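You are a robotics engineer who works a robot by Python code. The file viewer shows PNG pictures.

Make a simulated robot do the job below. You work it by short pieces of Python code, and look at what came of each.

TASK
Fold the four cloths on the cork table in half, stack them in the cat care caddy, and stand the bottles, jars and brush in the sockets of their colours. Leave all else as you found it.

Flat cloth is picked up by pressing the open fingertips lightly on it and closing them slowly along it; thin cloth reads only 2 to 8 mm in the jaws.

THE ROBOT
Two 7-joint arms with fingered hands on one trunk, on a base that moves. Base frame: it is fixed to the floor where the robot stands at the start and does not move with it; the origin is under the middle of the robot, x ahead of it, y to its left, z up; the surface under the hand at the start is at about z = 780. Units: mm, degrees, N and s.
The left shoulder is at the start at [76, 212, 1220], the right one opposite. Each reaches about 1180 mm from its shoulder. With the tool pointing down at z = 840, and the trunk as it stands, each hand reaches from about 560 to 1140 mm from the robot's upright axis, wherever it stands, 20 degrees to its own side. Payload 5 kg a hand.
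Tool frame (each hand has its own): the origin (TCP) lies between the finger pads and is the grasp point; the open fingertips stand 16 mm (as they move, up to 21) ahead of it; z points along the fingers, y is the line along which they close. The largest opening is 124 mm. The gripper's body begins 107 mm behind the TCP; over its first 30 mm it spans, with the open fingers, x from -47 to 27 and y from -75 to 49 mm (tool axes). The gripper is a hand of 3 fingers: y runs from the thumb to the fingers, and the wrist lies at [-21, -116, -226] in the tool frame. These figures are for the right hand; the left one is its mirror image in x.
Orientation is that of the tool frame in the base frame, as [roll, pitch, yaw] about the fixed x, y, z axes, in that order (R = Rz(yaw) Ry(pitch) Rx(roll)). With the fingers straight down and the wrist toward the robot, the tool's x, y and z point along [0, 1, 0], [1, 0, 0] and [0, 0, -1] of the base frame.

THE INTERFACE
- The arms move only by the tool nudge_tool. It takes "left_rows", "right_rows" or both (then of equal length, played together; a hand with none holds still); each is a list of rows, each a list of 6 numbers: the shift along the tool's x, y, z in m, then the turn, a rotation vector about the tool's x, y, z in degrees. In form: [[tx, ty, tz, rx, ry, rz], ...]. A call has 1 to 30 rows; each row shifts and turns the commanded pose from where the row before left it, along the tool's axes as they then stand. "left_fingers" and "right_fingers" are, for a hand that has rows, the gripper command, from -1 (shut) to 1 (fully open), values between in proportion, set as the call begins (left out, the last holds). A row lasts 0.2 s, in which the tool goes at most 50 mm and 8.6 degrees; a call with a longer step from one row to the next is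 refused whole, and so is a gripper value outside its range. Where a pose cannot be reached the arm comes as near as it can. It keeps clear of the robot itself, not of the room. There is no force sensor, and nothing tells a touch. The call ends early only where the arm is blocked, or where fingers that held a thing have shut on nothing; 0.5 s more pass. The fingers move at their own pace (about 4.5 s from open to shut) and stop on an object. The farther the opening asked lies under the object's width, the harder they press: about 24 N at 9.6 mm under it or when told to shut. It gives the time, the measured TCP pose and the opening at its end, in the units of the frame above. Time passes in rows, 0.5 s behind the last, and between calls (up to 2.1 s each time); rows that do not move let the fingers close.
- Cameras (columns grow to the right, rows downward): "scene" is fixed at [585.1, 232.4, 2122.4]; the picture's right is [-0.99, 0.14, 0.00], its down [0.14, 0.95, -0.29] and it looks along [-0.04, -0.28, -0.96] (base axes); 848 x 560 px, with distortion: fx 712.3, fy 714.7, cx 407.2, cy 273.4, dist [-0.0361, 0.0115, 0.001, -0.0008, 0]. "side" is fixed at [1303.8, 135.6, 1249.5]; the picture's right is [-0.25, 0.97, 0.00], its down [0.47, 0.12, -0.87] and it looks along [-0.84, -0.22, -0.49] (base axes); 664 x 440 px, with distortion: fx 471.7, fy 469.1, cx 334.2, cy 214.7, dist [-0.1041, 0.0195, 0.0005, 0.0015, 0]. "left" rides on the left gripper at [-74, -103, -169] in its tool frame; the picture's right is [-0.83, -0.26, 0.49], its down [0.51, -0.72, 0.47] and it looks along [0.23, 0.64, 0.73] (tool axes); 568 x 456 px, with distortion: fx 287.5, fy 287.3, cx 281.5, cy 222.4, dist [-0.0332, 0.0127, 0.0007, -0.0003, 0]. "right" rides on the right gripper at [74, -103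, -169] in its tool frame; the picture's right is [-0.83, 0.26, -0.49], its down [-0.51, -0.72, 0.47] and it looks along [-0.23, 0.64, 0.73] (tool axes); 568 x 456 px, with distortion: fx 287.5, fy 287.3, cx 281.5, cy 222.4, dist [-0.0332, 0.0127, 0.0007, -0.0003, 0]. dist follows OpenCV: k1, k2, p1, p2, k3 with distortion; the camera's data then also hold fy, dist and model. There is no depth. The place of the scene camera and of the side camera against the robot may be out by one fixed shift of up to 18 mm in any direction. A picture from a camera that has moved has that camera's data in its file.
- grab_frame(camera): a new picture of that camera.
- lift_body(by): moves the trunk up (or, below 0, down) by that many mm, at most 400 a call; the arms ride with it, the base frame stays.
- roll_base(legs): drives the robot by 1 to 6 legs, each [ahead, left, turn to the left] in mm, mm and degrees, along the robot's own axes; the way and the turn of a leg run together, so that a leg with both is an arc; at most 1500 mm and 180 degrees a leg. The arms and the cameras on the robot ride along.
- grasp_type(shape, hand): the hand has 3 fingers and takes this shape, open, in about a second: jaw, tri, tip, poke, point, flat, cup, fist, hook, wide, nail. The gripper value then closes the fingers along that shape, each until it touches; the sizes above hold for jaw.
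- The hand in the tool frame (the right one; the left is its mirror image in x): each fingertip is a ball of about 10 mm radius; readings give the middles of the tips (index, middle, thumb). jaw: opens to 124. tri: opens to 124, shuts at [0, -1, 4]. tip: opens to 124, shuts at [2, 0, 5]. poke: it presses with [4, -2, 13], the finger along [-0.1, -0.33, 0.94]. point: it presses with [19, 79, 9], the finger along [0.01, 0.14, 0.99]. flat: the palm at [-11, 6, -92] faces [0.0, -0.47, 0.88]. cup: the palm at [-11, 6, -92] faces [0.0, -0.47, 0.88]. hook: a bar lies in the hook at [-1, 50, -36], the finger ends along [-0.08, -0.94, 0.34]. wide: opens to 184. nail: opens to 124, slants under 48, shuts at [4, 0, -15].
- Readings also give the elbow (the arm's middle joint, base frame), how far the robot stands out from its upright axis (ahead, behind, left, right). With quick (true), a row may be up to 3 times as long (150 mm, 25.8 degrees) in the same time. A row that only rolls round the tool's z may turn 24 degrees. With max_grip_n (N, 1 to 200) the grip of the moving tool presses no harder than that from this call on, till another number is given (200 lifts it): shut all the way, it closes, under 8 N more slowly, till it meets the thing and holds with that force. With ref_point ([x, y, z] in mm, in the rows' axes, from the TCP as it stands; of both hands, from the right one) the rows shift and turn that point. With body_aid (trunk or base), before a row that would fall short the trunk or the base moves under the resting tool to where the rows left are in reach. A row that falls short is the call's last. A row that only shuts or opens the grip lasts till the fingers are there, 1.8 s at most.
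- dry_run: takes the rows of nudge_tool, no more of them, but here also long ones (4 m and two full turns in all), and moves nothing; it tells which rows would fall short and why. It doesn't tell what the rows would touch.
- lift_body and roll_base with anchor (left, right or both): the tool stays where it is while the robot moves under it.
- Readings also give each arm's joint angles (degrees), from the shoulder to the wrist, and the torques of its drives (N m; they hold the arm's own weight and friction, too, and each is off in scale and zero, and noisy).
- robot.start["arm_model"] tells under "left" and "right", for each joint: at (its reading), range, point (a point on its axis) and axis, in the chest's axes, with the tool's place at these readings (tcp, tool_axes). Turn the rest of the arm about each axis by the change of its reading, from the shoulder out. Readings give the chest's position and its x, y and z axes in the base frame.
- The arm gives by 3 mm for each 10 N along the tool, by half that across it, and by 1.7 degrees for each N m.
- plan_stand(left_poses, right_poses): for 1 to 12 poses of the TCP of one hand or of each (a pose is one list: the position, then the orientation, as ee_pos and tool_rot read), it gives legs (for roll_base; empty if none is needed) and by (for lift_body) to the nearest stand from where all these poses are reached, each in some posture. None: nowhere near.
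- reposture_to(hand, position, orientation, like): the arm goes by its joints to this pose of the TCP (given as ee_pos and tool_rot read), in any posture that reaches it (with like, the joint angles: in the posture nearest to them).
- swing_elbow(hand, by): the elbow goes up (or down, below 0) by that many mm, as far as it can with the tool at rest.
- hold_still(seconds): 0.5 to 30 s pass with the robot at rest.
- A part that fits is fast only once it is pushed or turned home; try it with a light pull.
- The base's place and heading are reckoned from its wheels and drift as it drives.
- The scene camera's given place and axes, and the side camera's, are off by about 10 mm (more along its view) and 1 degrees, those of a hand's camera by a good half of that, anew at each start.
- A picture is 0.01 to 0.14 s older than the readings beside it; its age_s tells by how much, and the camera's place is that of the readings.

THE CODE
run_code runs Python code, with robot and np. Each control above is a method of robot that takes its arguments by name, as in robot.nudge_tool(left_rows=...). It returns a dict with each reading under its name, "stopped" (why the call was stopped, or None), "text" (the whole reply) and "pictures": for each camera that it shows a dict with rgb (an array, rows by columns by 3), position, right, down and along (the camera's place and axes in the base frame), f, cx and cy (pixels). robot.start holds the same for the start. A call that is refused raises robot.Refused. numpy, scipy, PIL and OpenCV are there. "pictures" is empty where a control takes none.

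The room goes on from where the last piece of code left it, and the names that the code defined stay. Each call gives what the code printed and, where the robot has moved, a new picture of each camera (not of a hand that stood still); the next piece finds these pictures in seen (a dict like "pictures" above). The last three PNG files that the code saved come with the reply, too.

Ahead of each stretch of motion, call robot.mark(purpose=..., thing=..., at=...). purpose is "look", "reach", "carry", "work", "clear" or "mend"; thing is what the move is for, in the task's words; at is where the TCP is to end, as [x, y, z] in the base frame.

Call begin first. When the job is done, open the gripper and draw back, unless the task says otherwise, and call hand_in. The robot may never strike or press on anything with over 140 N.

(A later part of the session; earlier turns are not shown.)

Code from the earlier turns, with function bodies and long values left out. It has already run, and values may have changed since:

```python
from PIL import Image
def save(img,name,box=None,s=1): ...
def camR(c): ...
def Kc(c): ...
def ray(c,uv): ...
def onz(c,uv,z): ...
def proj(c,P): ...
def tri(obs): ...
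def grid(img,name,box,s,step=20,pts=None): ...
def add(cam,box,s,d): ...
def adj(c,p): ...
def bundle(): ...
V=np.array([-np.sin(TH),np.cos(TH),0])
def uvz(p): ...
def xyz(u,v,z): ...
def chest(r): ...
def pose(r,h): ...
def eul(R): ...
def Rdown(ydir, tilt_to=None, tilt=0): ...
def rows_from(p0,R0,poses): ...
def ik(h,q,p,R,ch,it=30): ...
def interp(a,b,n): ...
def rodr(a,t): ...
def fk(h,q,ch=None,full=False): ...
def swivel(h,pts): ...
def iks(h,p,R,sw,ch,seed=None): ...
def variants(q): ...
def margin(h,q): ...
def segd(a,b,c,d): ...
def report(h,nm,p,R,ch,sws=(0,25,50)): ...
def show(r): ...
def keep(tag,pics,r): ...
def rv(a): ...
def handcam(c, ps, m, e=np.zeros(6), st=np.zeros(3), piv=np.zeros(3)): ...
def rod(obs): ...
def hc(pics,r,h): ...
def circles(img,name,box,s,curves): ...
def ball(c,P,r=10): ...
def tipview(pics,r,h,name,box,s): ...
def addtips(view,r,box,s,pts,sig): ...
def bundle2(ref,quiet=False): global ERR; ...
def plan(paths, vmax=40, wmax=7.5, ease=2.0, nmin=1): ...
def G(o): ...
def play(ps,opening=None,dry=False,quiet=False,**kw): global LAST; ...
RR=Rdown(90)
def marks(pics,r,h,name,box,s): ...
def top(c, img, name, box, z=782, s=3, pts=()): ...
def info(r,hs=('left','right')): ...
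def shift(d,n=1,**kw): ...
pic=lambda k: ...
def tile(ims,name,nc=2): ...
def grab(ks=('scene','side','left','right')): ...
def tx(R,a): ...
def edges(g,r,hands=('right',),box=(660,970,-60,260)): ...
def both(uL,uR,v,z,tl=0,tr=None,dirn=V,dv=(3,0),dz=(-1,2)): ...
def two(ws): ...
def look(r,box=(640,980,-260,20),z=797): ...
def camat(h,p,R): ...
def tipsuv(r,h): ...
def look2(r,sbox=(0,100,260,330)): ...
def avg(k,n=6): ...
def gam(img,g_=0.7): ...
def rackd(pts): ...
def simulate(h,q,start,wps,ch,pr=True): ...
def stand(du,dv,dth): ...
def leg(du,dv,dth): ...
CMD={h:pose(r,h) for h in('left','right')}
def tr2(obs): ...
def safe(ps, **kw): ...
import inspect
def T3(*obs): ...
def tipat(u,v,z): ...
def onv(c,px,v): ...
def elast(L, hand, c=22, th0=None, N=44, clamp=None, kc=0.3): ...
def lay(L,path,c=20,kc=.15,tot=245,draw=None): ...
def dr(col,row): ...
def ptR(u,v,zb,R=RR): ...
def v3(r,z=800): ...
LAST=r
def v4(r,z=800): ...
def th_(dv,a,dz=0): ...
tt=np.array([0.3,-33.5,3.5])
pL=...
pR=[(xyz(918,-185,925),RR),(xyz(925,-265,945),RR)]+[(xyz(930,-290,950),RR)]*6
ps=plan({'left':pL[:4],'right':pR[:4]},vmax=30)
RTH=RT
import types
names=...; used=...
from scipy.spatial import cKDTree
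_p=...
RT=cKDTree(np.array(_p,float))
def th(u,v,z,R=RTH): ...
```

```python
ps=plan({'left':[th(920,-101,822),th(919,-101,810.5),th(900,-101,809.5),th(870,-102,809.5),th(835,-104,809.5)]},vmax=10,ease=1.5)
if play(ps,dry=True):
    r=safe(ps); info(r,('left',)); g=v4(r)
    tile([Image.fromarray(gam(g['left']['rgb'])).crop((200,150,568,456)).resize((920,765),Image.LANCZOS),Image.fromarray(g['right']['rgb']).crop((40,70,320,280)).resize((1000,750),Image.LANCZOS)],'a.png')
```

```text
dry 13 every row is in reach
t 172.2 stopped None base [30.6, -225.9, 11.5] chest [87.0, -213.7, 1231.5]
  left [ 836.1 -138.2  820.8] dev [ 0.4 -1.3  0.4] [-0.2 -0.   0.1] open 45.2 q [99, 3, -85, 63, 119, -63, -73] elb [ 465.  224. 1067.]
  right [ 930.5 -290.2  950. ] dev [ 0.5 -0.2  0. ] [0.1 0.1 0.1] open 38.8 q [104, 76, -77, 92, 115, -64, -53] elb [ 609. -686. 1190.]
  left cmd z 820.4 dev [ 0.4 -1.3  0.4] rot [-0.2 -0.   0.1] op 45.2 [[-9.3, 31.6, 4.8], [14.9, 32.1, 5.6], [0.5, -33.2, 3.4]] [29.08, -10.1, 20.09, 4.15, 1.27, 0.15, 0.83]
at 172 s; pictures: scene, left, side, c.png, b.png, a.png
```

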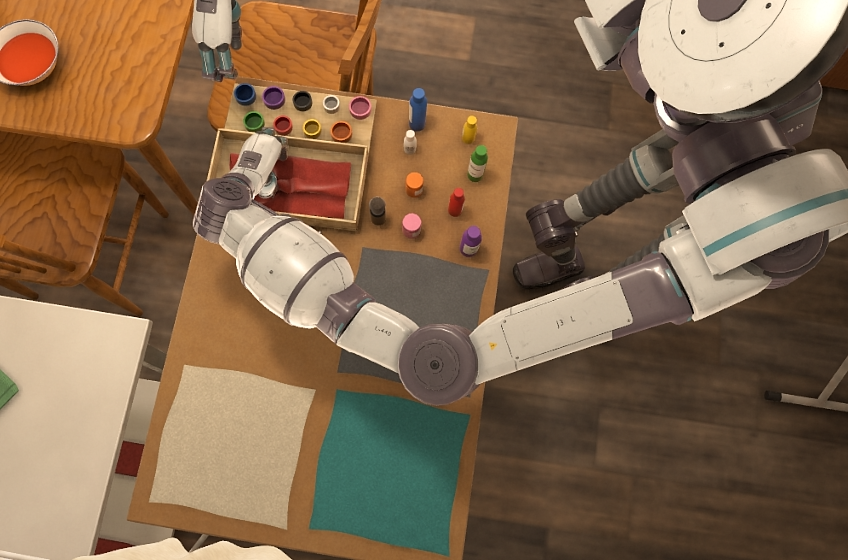

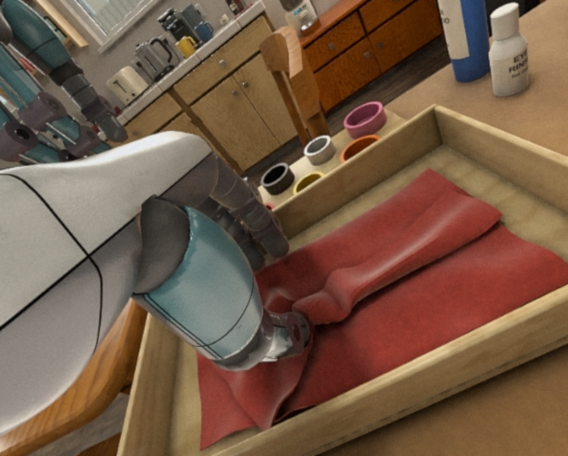

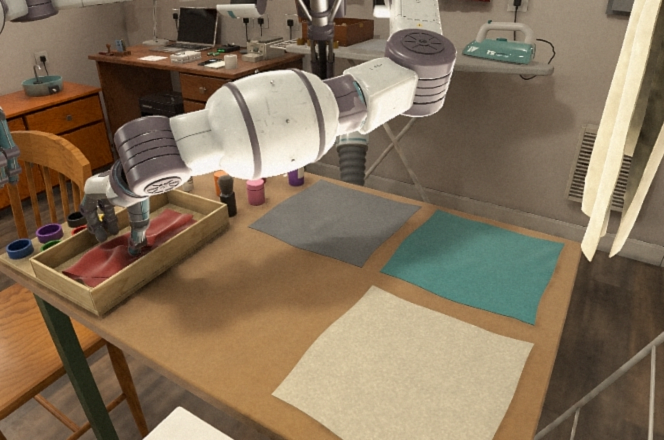

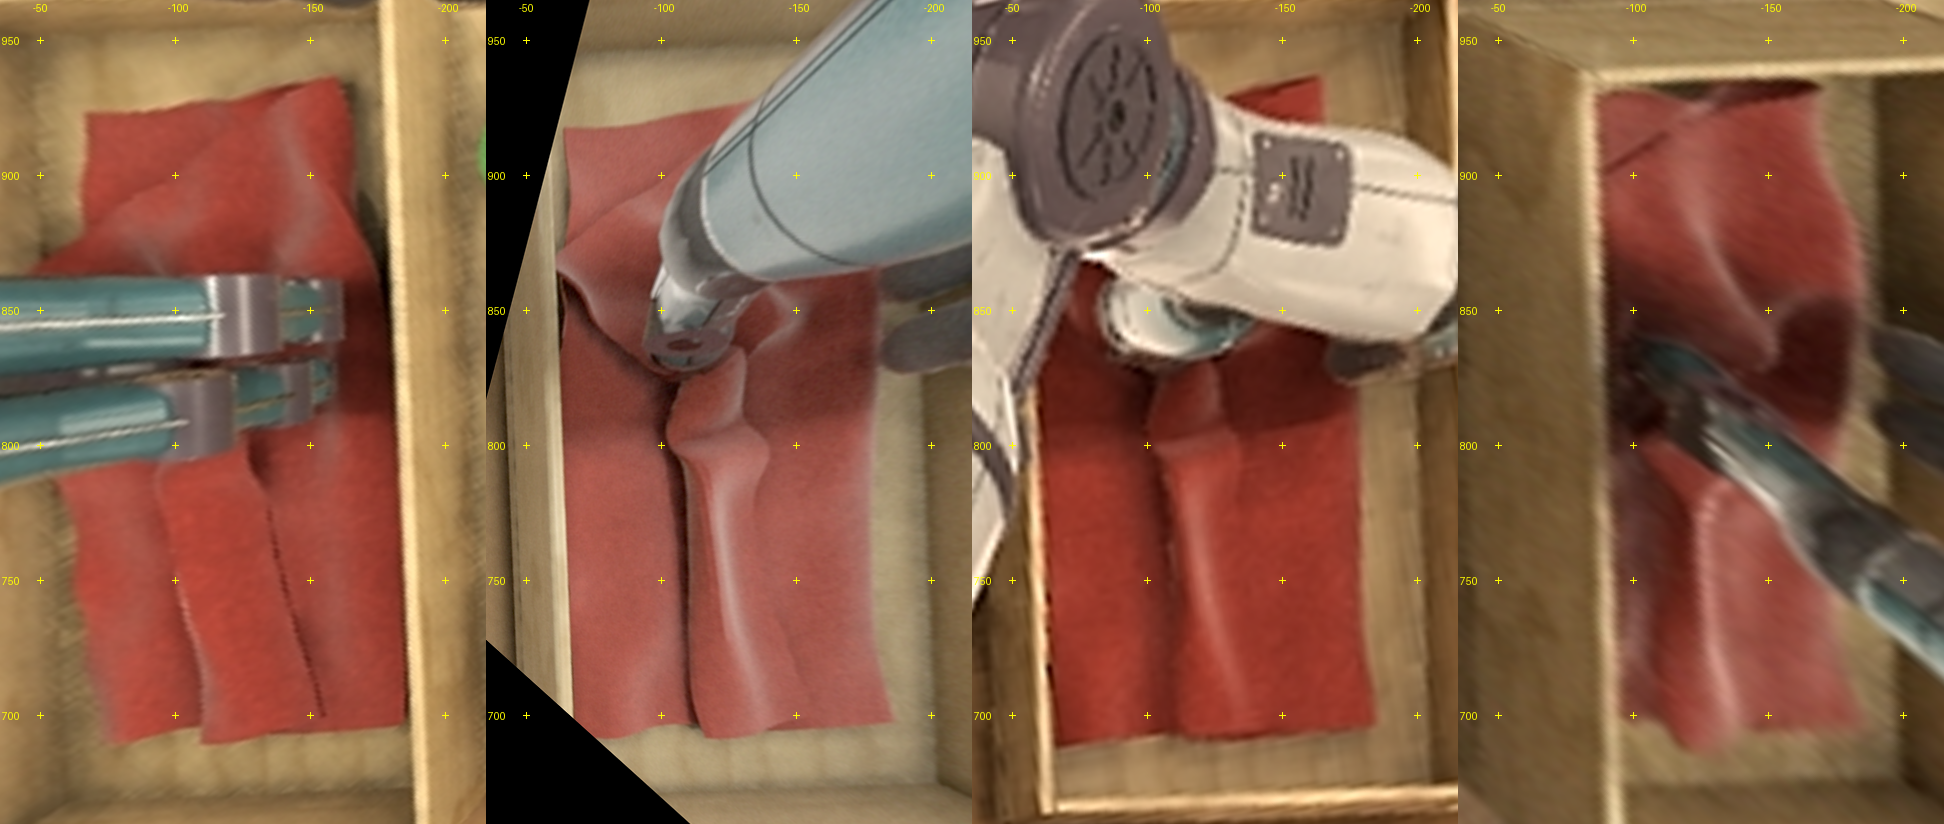

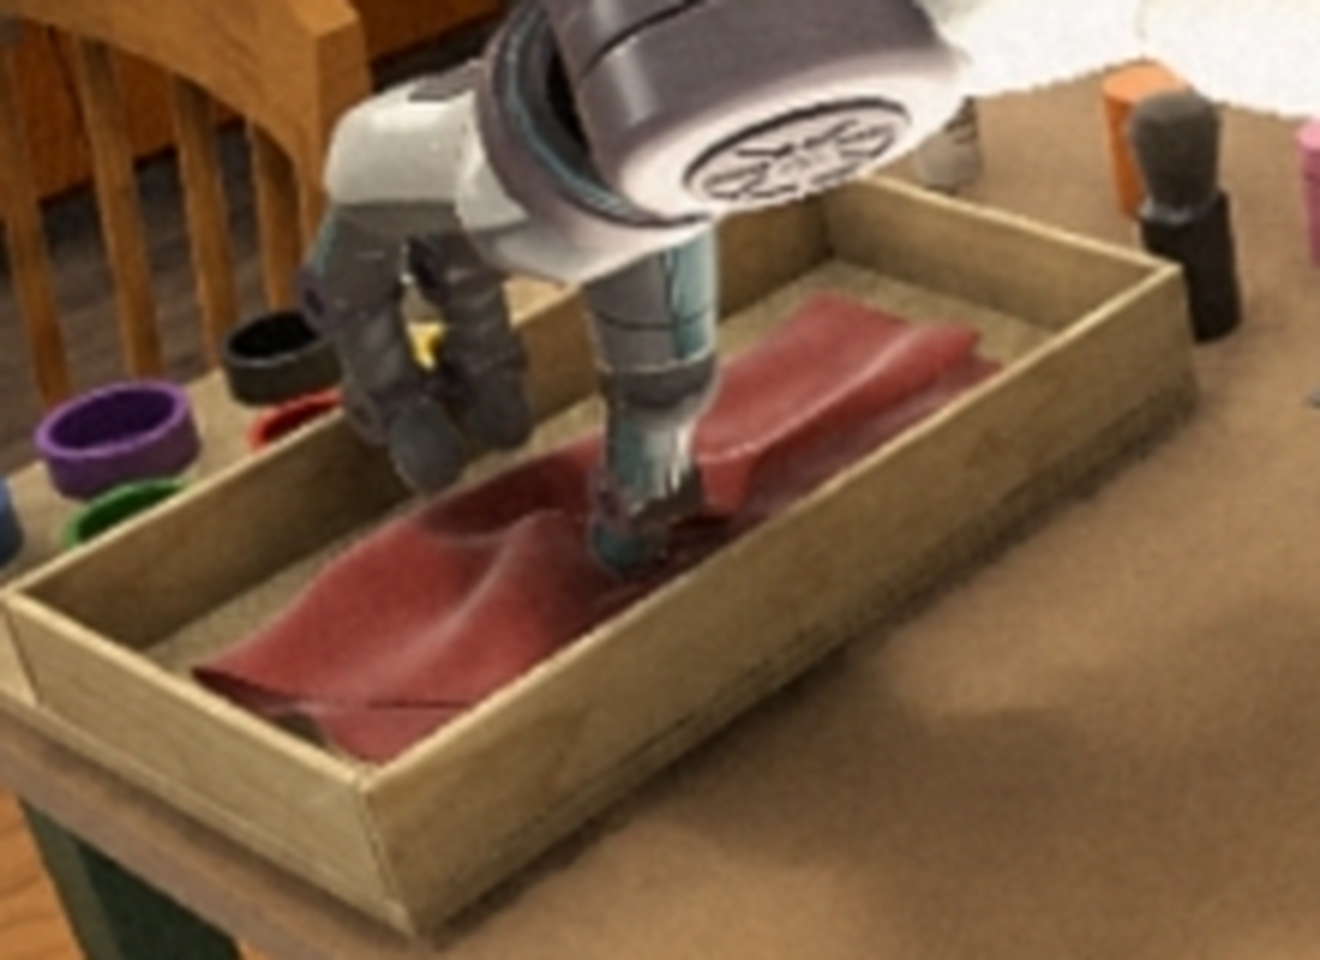

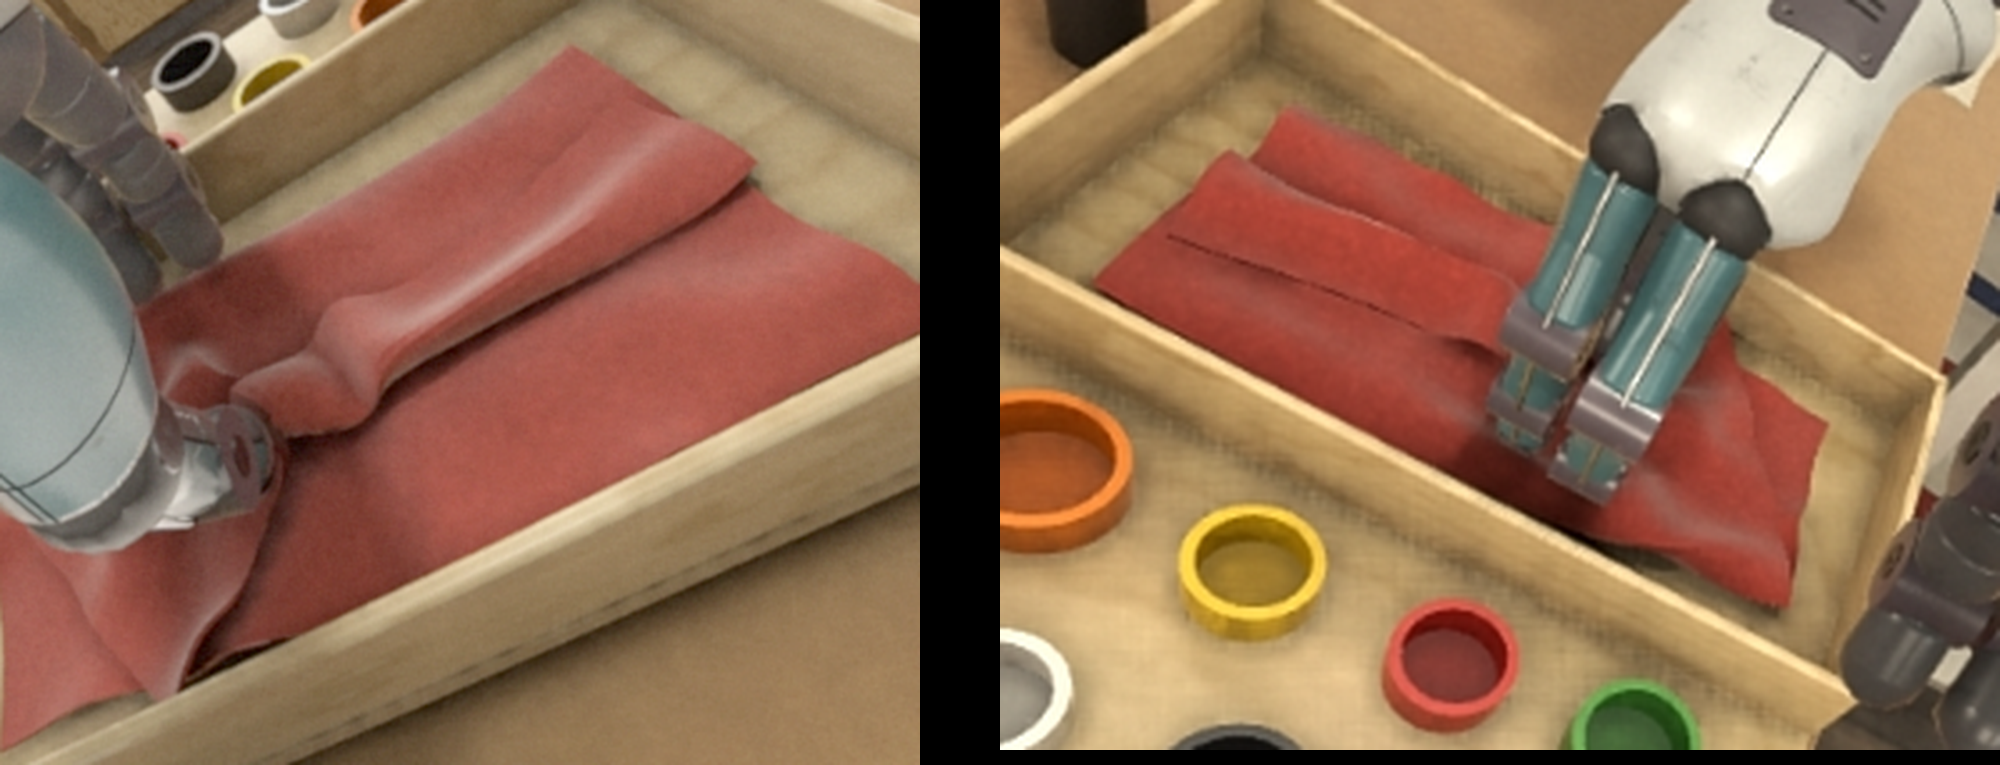

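```python
g={k:avg(k,4) for k in ('scene','side','left','right')}; cr=hc(g,r,'right'); cl=hc(g,r,'left')
save(gam(g['left']['rgb']),'a.png',(170,250,400,456),6); save(g['right']['rgb'],'b.png',(150,120,300,260),9)
print(T3((cl,(271,428)),(cr,(242,161))))
```

```text
(array([863.8, -57.9, 804.9]), [1.8, 1.8])
at 172 s; pictures: a.png, b.png
```

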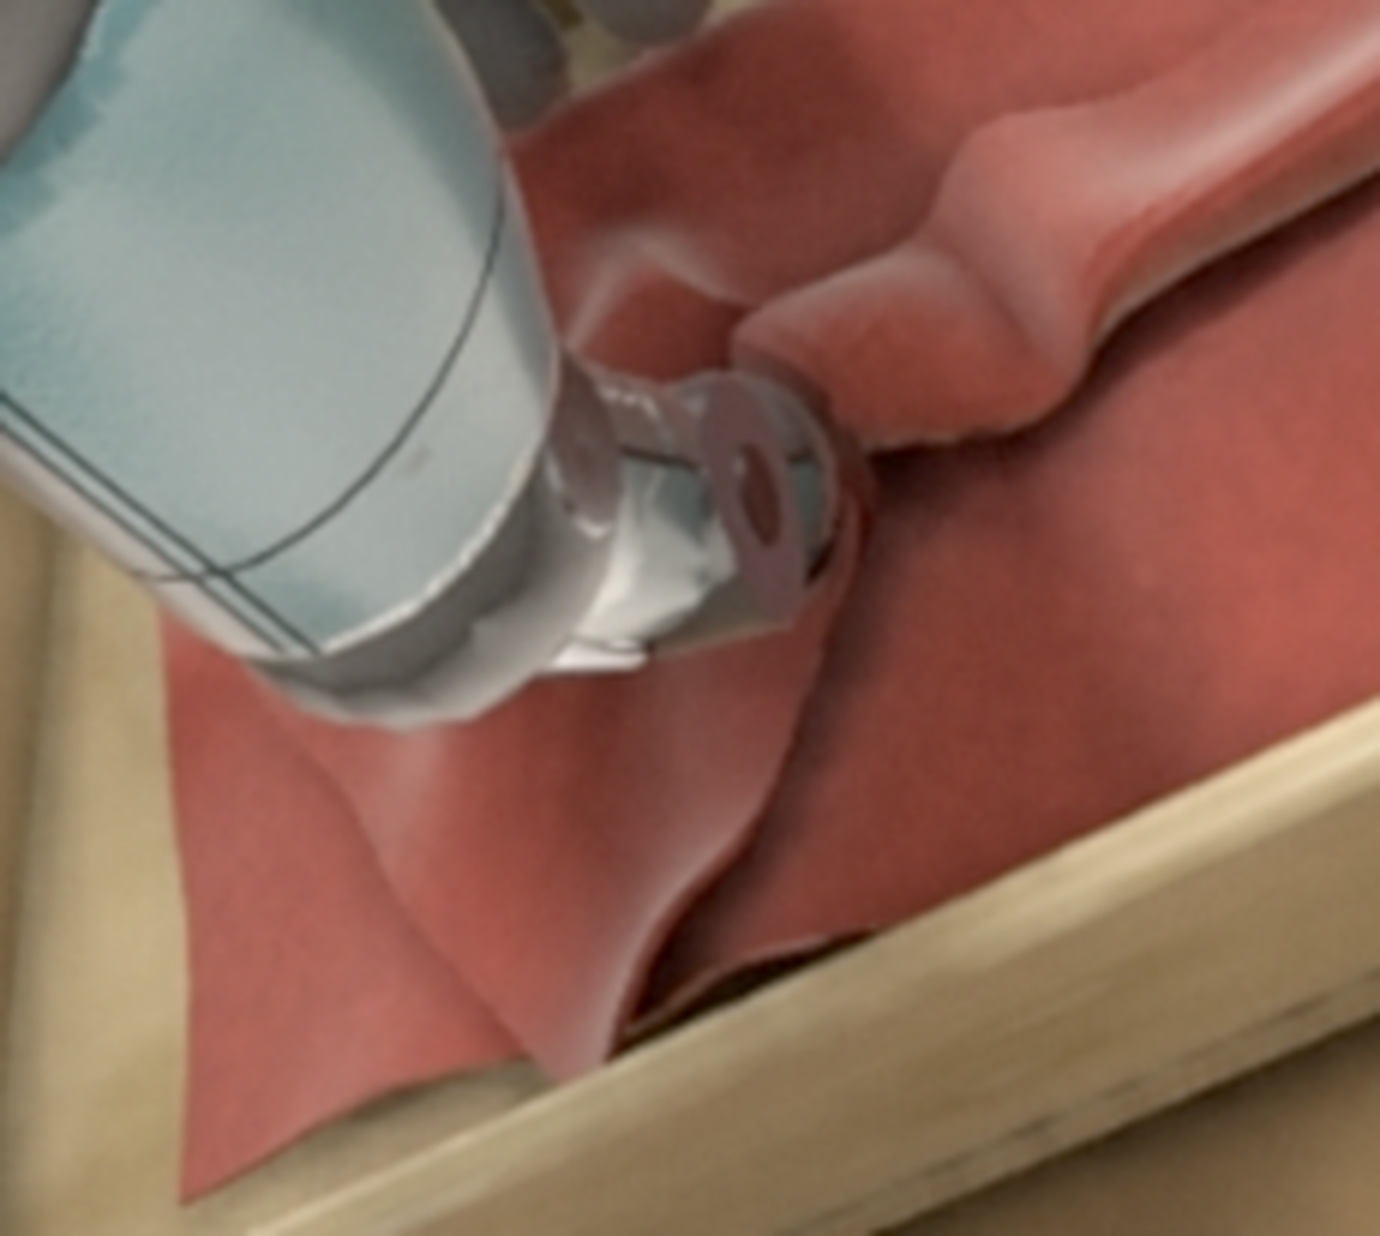

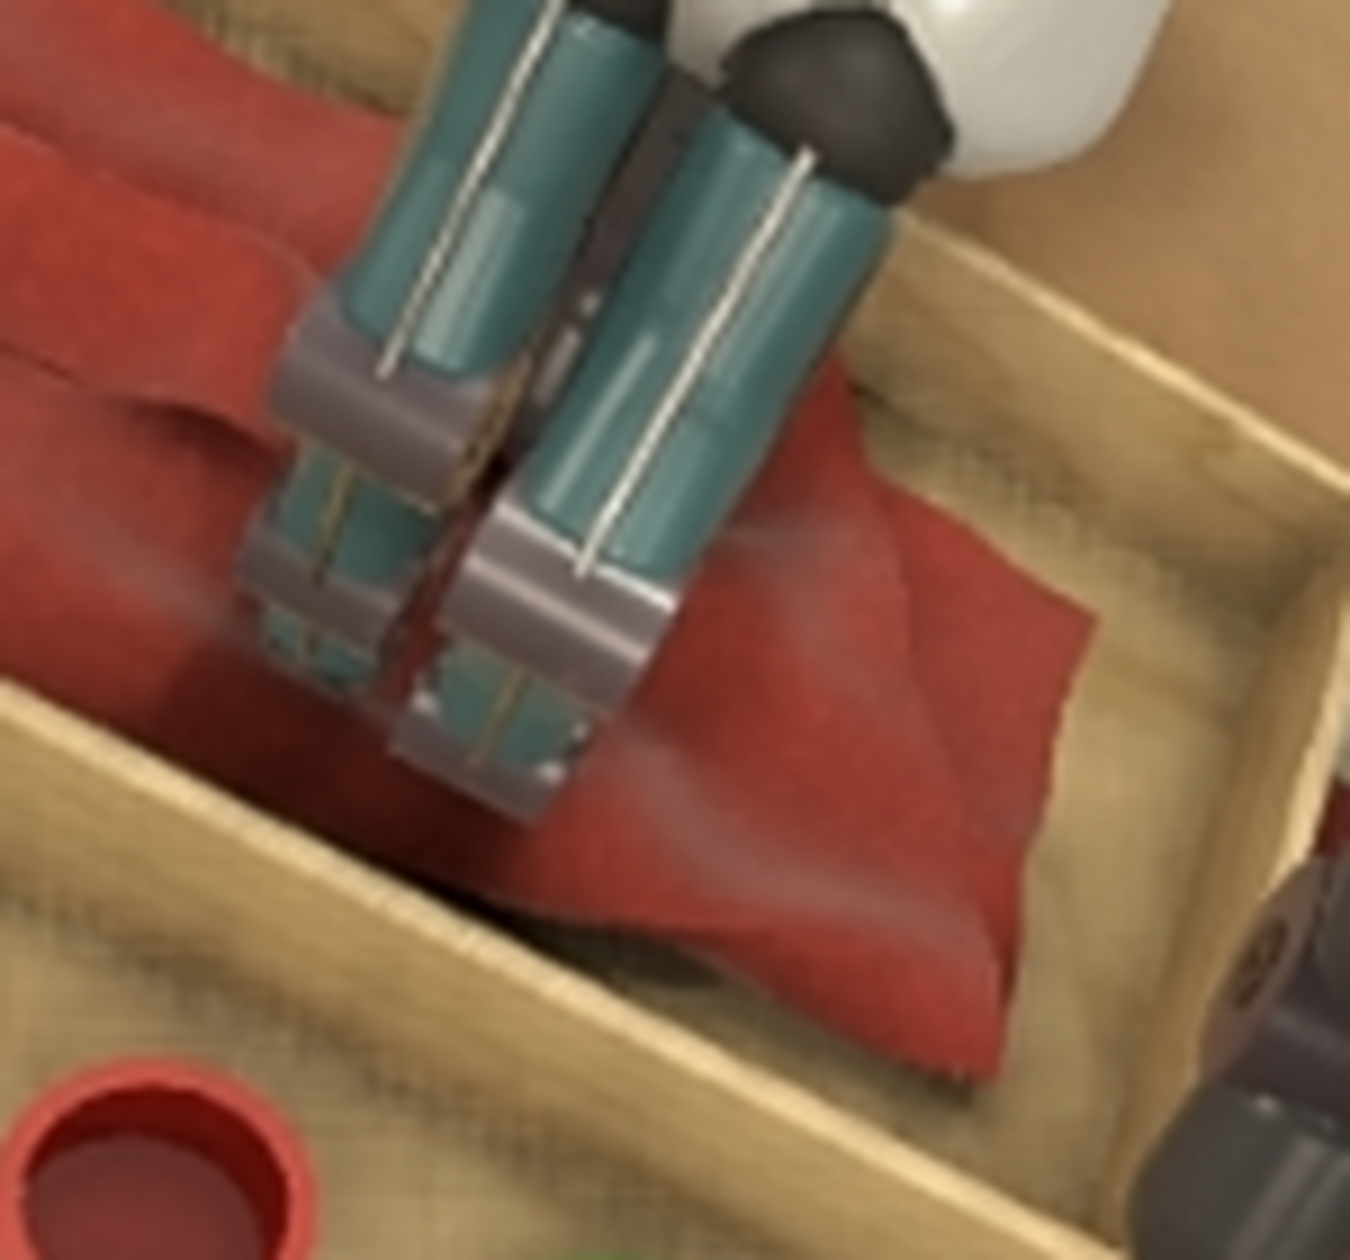

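```python
R0=Rdown(0)
pL=[th(842,-104,830),th(840,-104,866),(xyz(770,-105,885),Rdown(-45)),(xyz(730,-87,868),R0),(xyz(728,-86,850),R0)]
ps=plan({'left':pL},vmax=30)
simulate('left',np.array(LAST['left_joint angles']),CMD['left'],[(str(i),w) for i,w in enumerate(pL)],chest(LAST))
if play(ps,dry=True):
    robot.mark(purpose='mend',thing='red cloth',at=xyz(728,-86,805).tolist())
    r=safe(ps); info(r,('left',)); g=v4(r,796)
    tile([Image.fromarray(gam(g['left']['rgb'])).crop((100,100,468,406)).resize((920,765),Image.LANCZOS),Image.fromarray(g['right']['rgb']).crop((40,70,320,280)).resize((1000,750),Image.LANCZOS)],'a.png')
```

```text
left 0 [101.   3. -85.  62. 119. -64. -72.] err 0.0 elbow [ 469.  222. 1079.] rack 318
left 1 [103.   4. -84.  65. 120. -65. -70.] err 0.0 elbow [ 470.  232. 1097.] rack 309
left 2 [ 121.   15. -107.   99.   80.  -37.   16.] err 0.0 elbow [ 432.  319. 1235.] rack 220
left 3 [ 117.   15. -105.  112.   45.  -67.   82.] err 0.0 elbow [ 430.  322. 1204.] rack 214
left 4 [ 116.   15. -106.  112.   43.  -66.   82.] err 0.0 elbow [ 429.  322. 1192.] rack 228
dry 17 every row is in reach
t 176.1 stopped None base [30.6, -225.9, 11.5] chest [87.2, -213.5, 1231.1]
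  left [728.5 -86.2 850.3] dev [ 0.5 -0.2  0.3] [ 0.1  0.1 -0. ] open 45.2 q [116, 16, -105, 112, 43, -67, 82] elb [ 429.  322. 1187.]
  right [ 930.5 -290.1  950.1] dev [ 0.5 -0.1  0.1] [0.1 0.1 0.1] open 38.8 q [104, 76, -77, 92, 115, -64, -53] elb [ 609. -686. 1190.]
  left cmd z 850.0 dev [ 0.5 -0.2  0.3] rot [ 0.1  0.1 -0. ] op 45.2 [[-9.3, 32.1, 4.4], [14.9, 32.1, 5.6], [0.5, -33.2, 3.4]] [25.4, -6.26, 21.62, -1.33, -1.13, 0.3, 0.62]
at 176 s; pictures: scene, left, side, c.png, b.png, a.png
```

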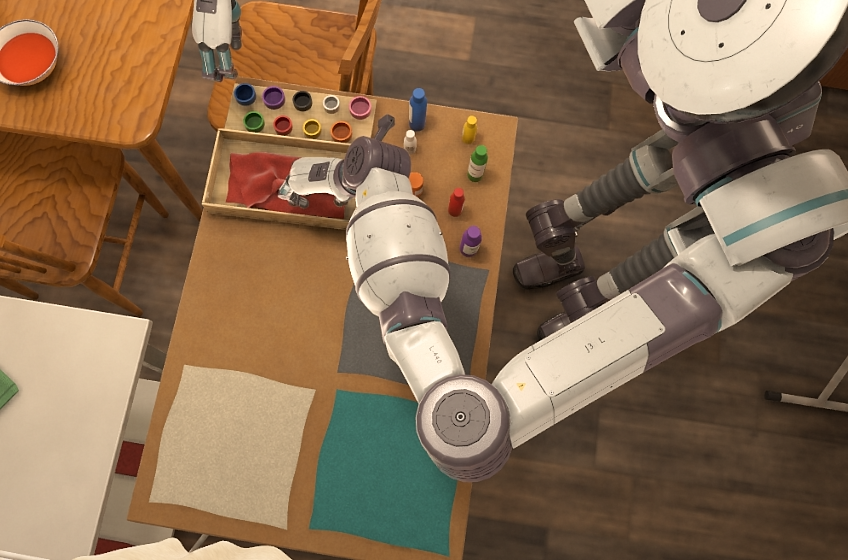

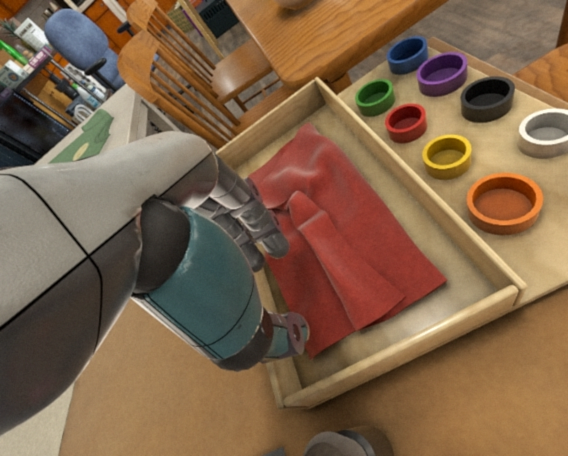

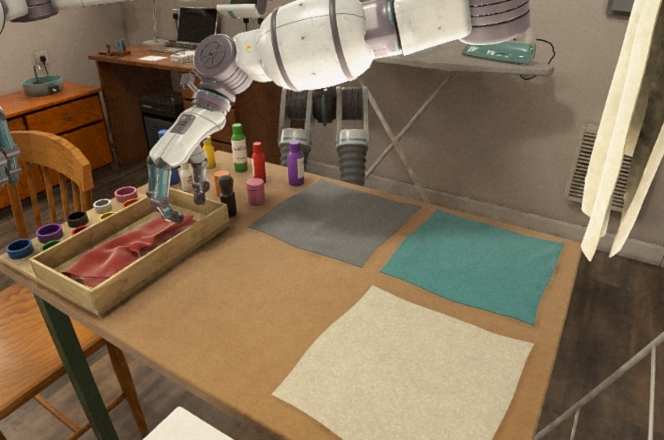

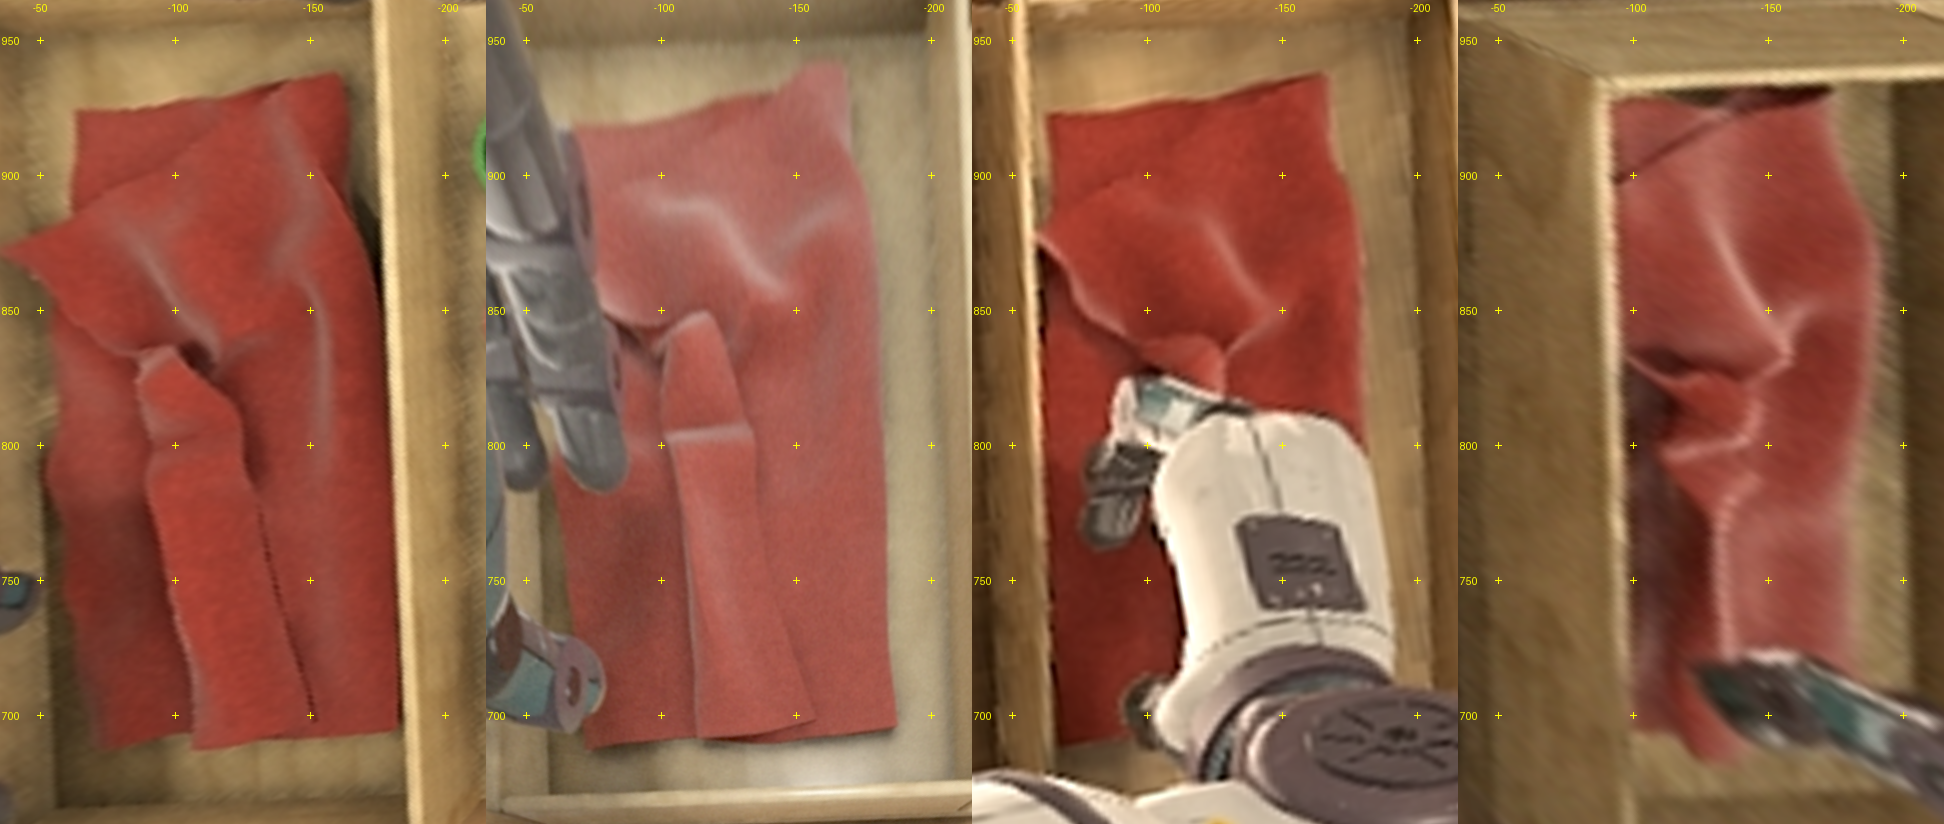

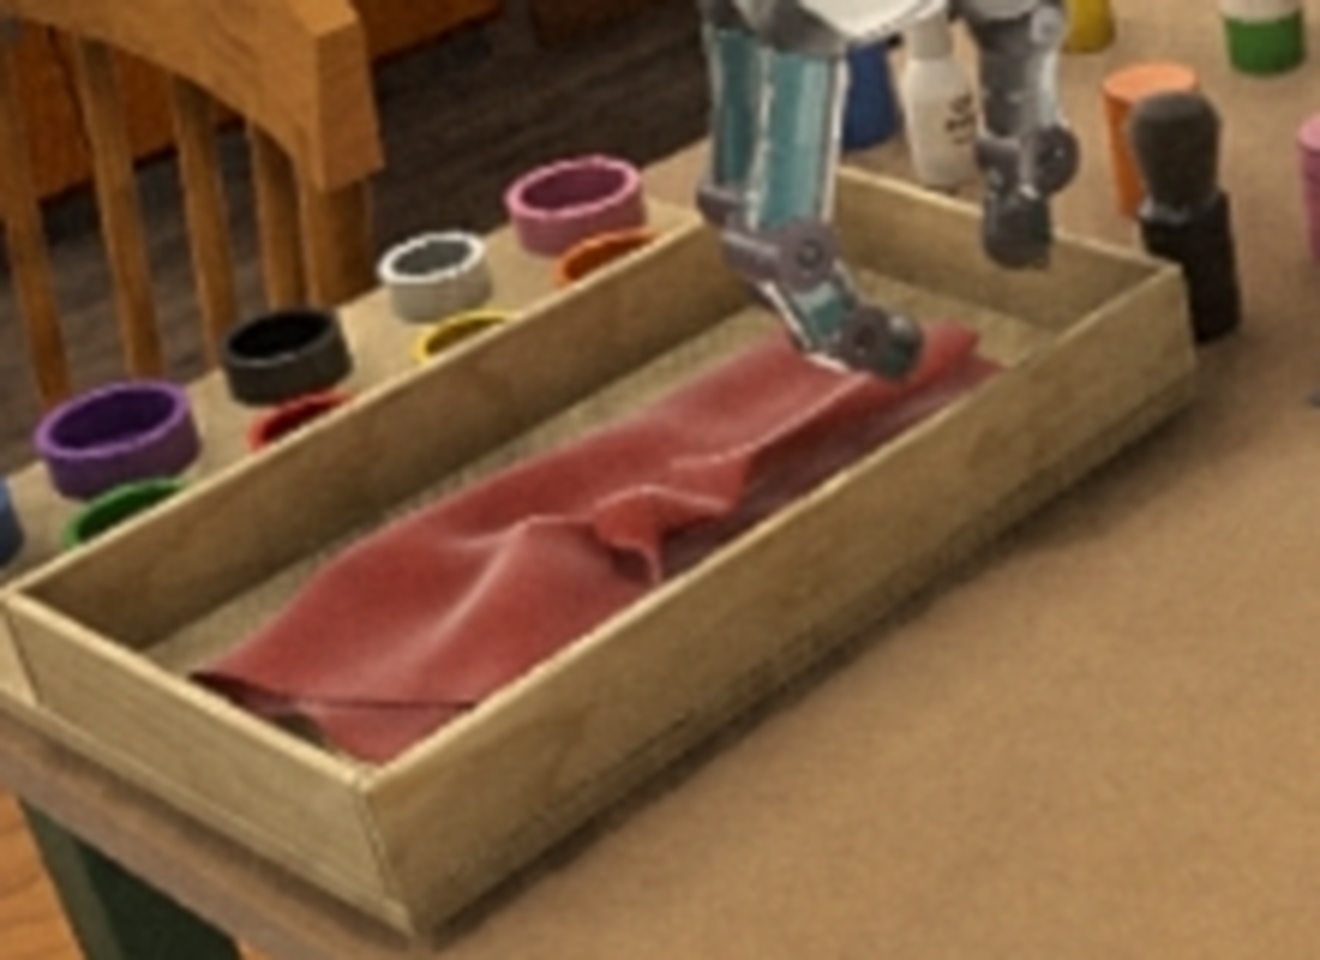

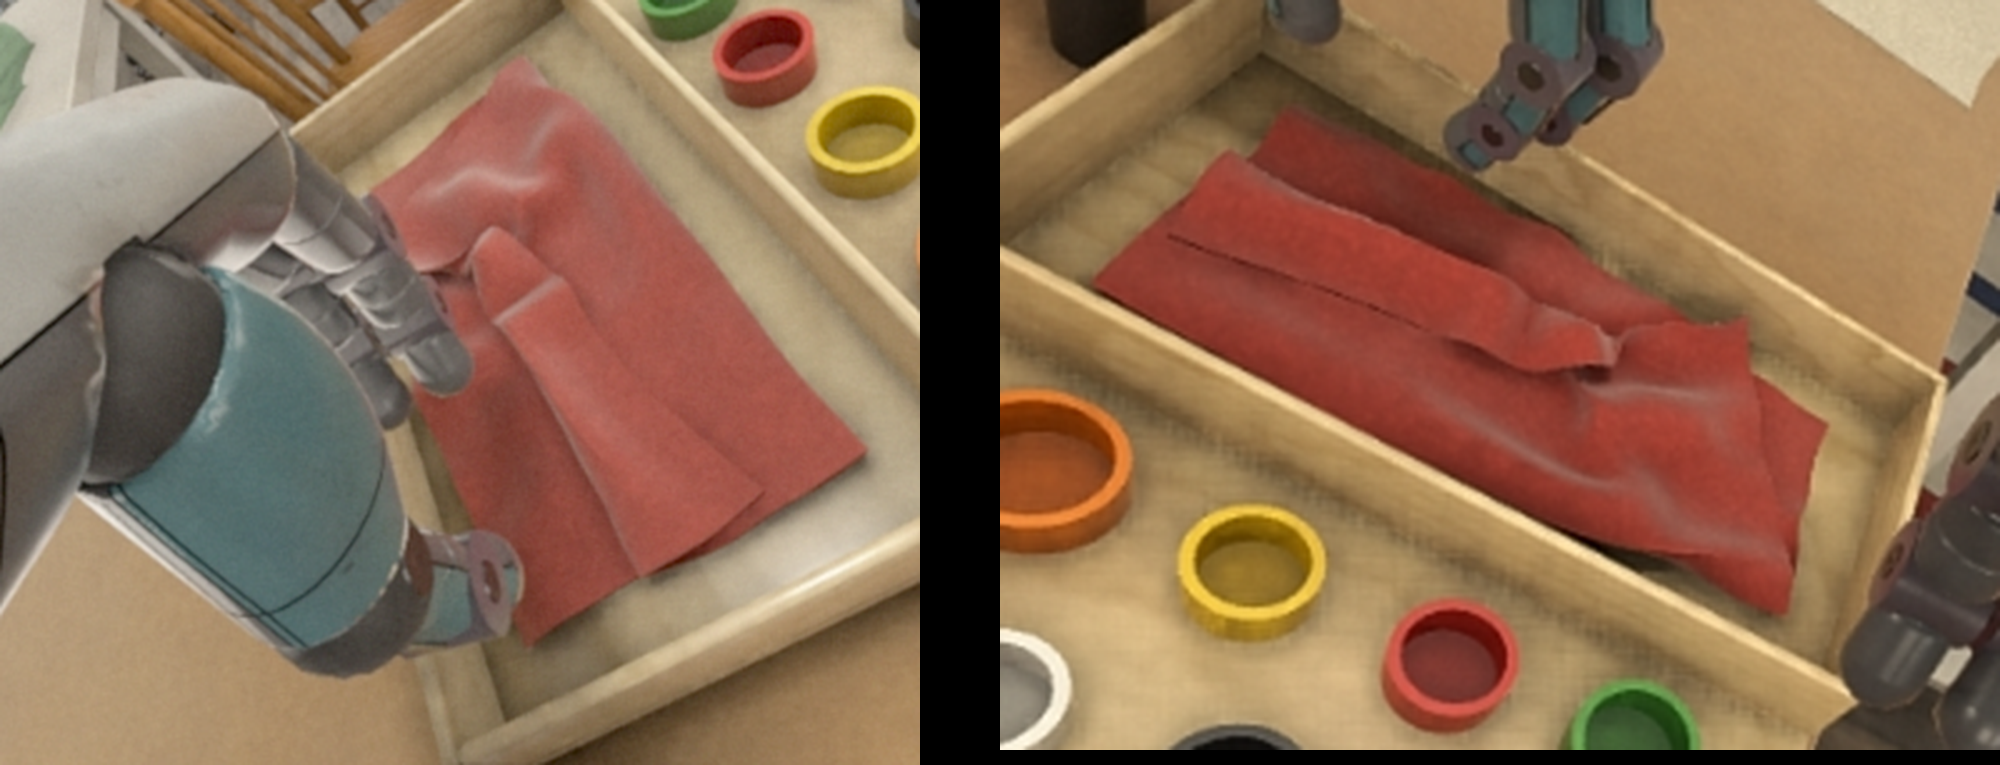

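```python
Rq=tx(R0,0.0)
r=safe(plan({'left':[(xyz(729,-86,820),Rq),(xyz(729,-86,804.5),Rq)]},vmax=14,ease=2),quiet=True); info(r,('left',))
r=safe({'left':[CMD['left']]*9},opening={'left':0}); info(r,('left',)); g=v4(r,796)
tile([Image.fromarray(gam(g['left']['rgb'])).crop((100,100,468,406)).resize((920,765),Image.LANCZOS),Image.fromarray(g['right']['rgb']).crop((40,70,320,280)).resize((1000,750),Image.LANCZOS)],'a.png')
```

```text
left cmd z 804.5 dev [ 0.3 -0.4  3.1] rot [-0.   0.1  0.1] op 45.6 [[-9.6, 31.5, 5.8], [14.9, 32.1, 5.6], [0.5, -33.2, 3.4]] [22.72, -7.33, 18.84, 0.91, -0.52, 0.17, 0.63]
t 181.8 stopped None base [30.6, -225.9, 11.5] chest [86.4, -213.4, 1231.8]
  left [729.  -87.  808.1] dev [-0.  -1.   3.6] [0.1 0.2 0.1] open 0.0 q [112, 15, -108, 110, 39, -65, 83] elb [ 429.  316. 1162.]
  right [ 929.6 -290.4  950.6] dev [-0.4 -0.4  0.6] [0.1 0.1 0.1] open 38.8 q [104, 76, -77, 92, 115, -64, -53] elb [ 609. -686. 1190.]
  left cmd z 804.5 dev [-0.  -1.   3.6] rot [0.1 0.2 0.1] op 0.0 [[-10.2, 3.6, 5.1], [16.1, 2.8, 5.3], [2.4, -12.3, 3.3]] [22.74, -6.05, 18.28, -0.58, -0.87, 0.18, 0.65]
at 182 s; pictures: scene, left, side, c.png, b.png, a.png
```

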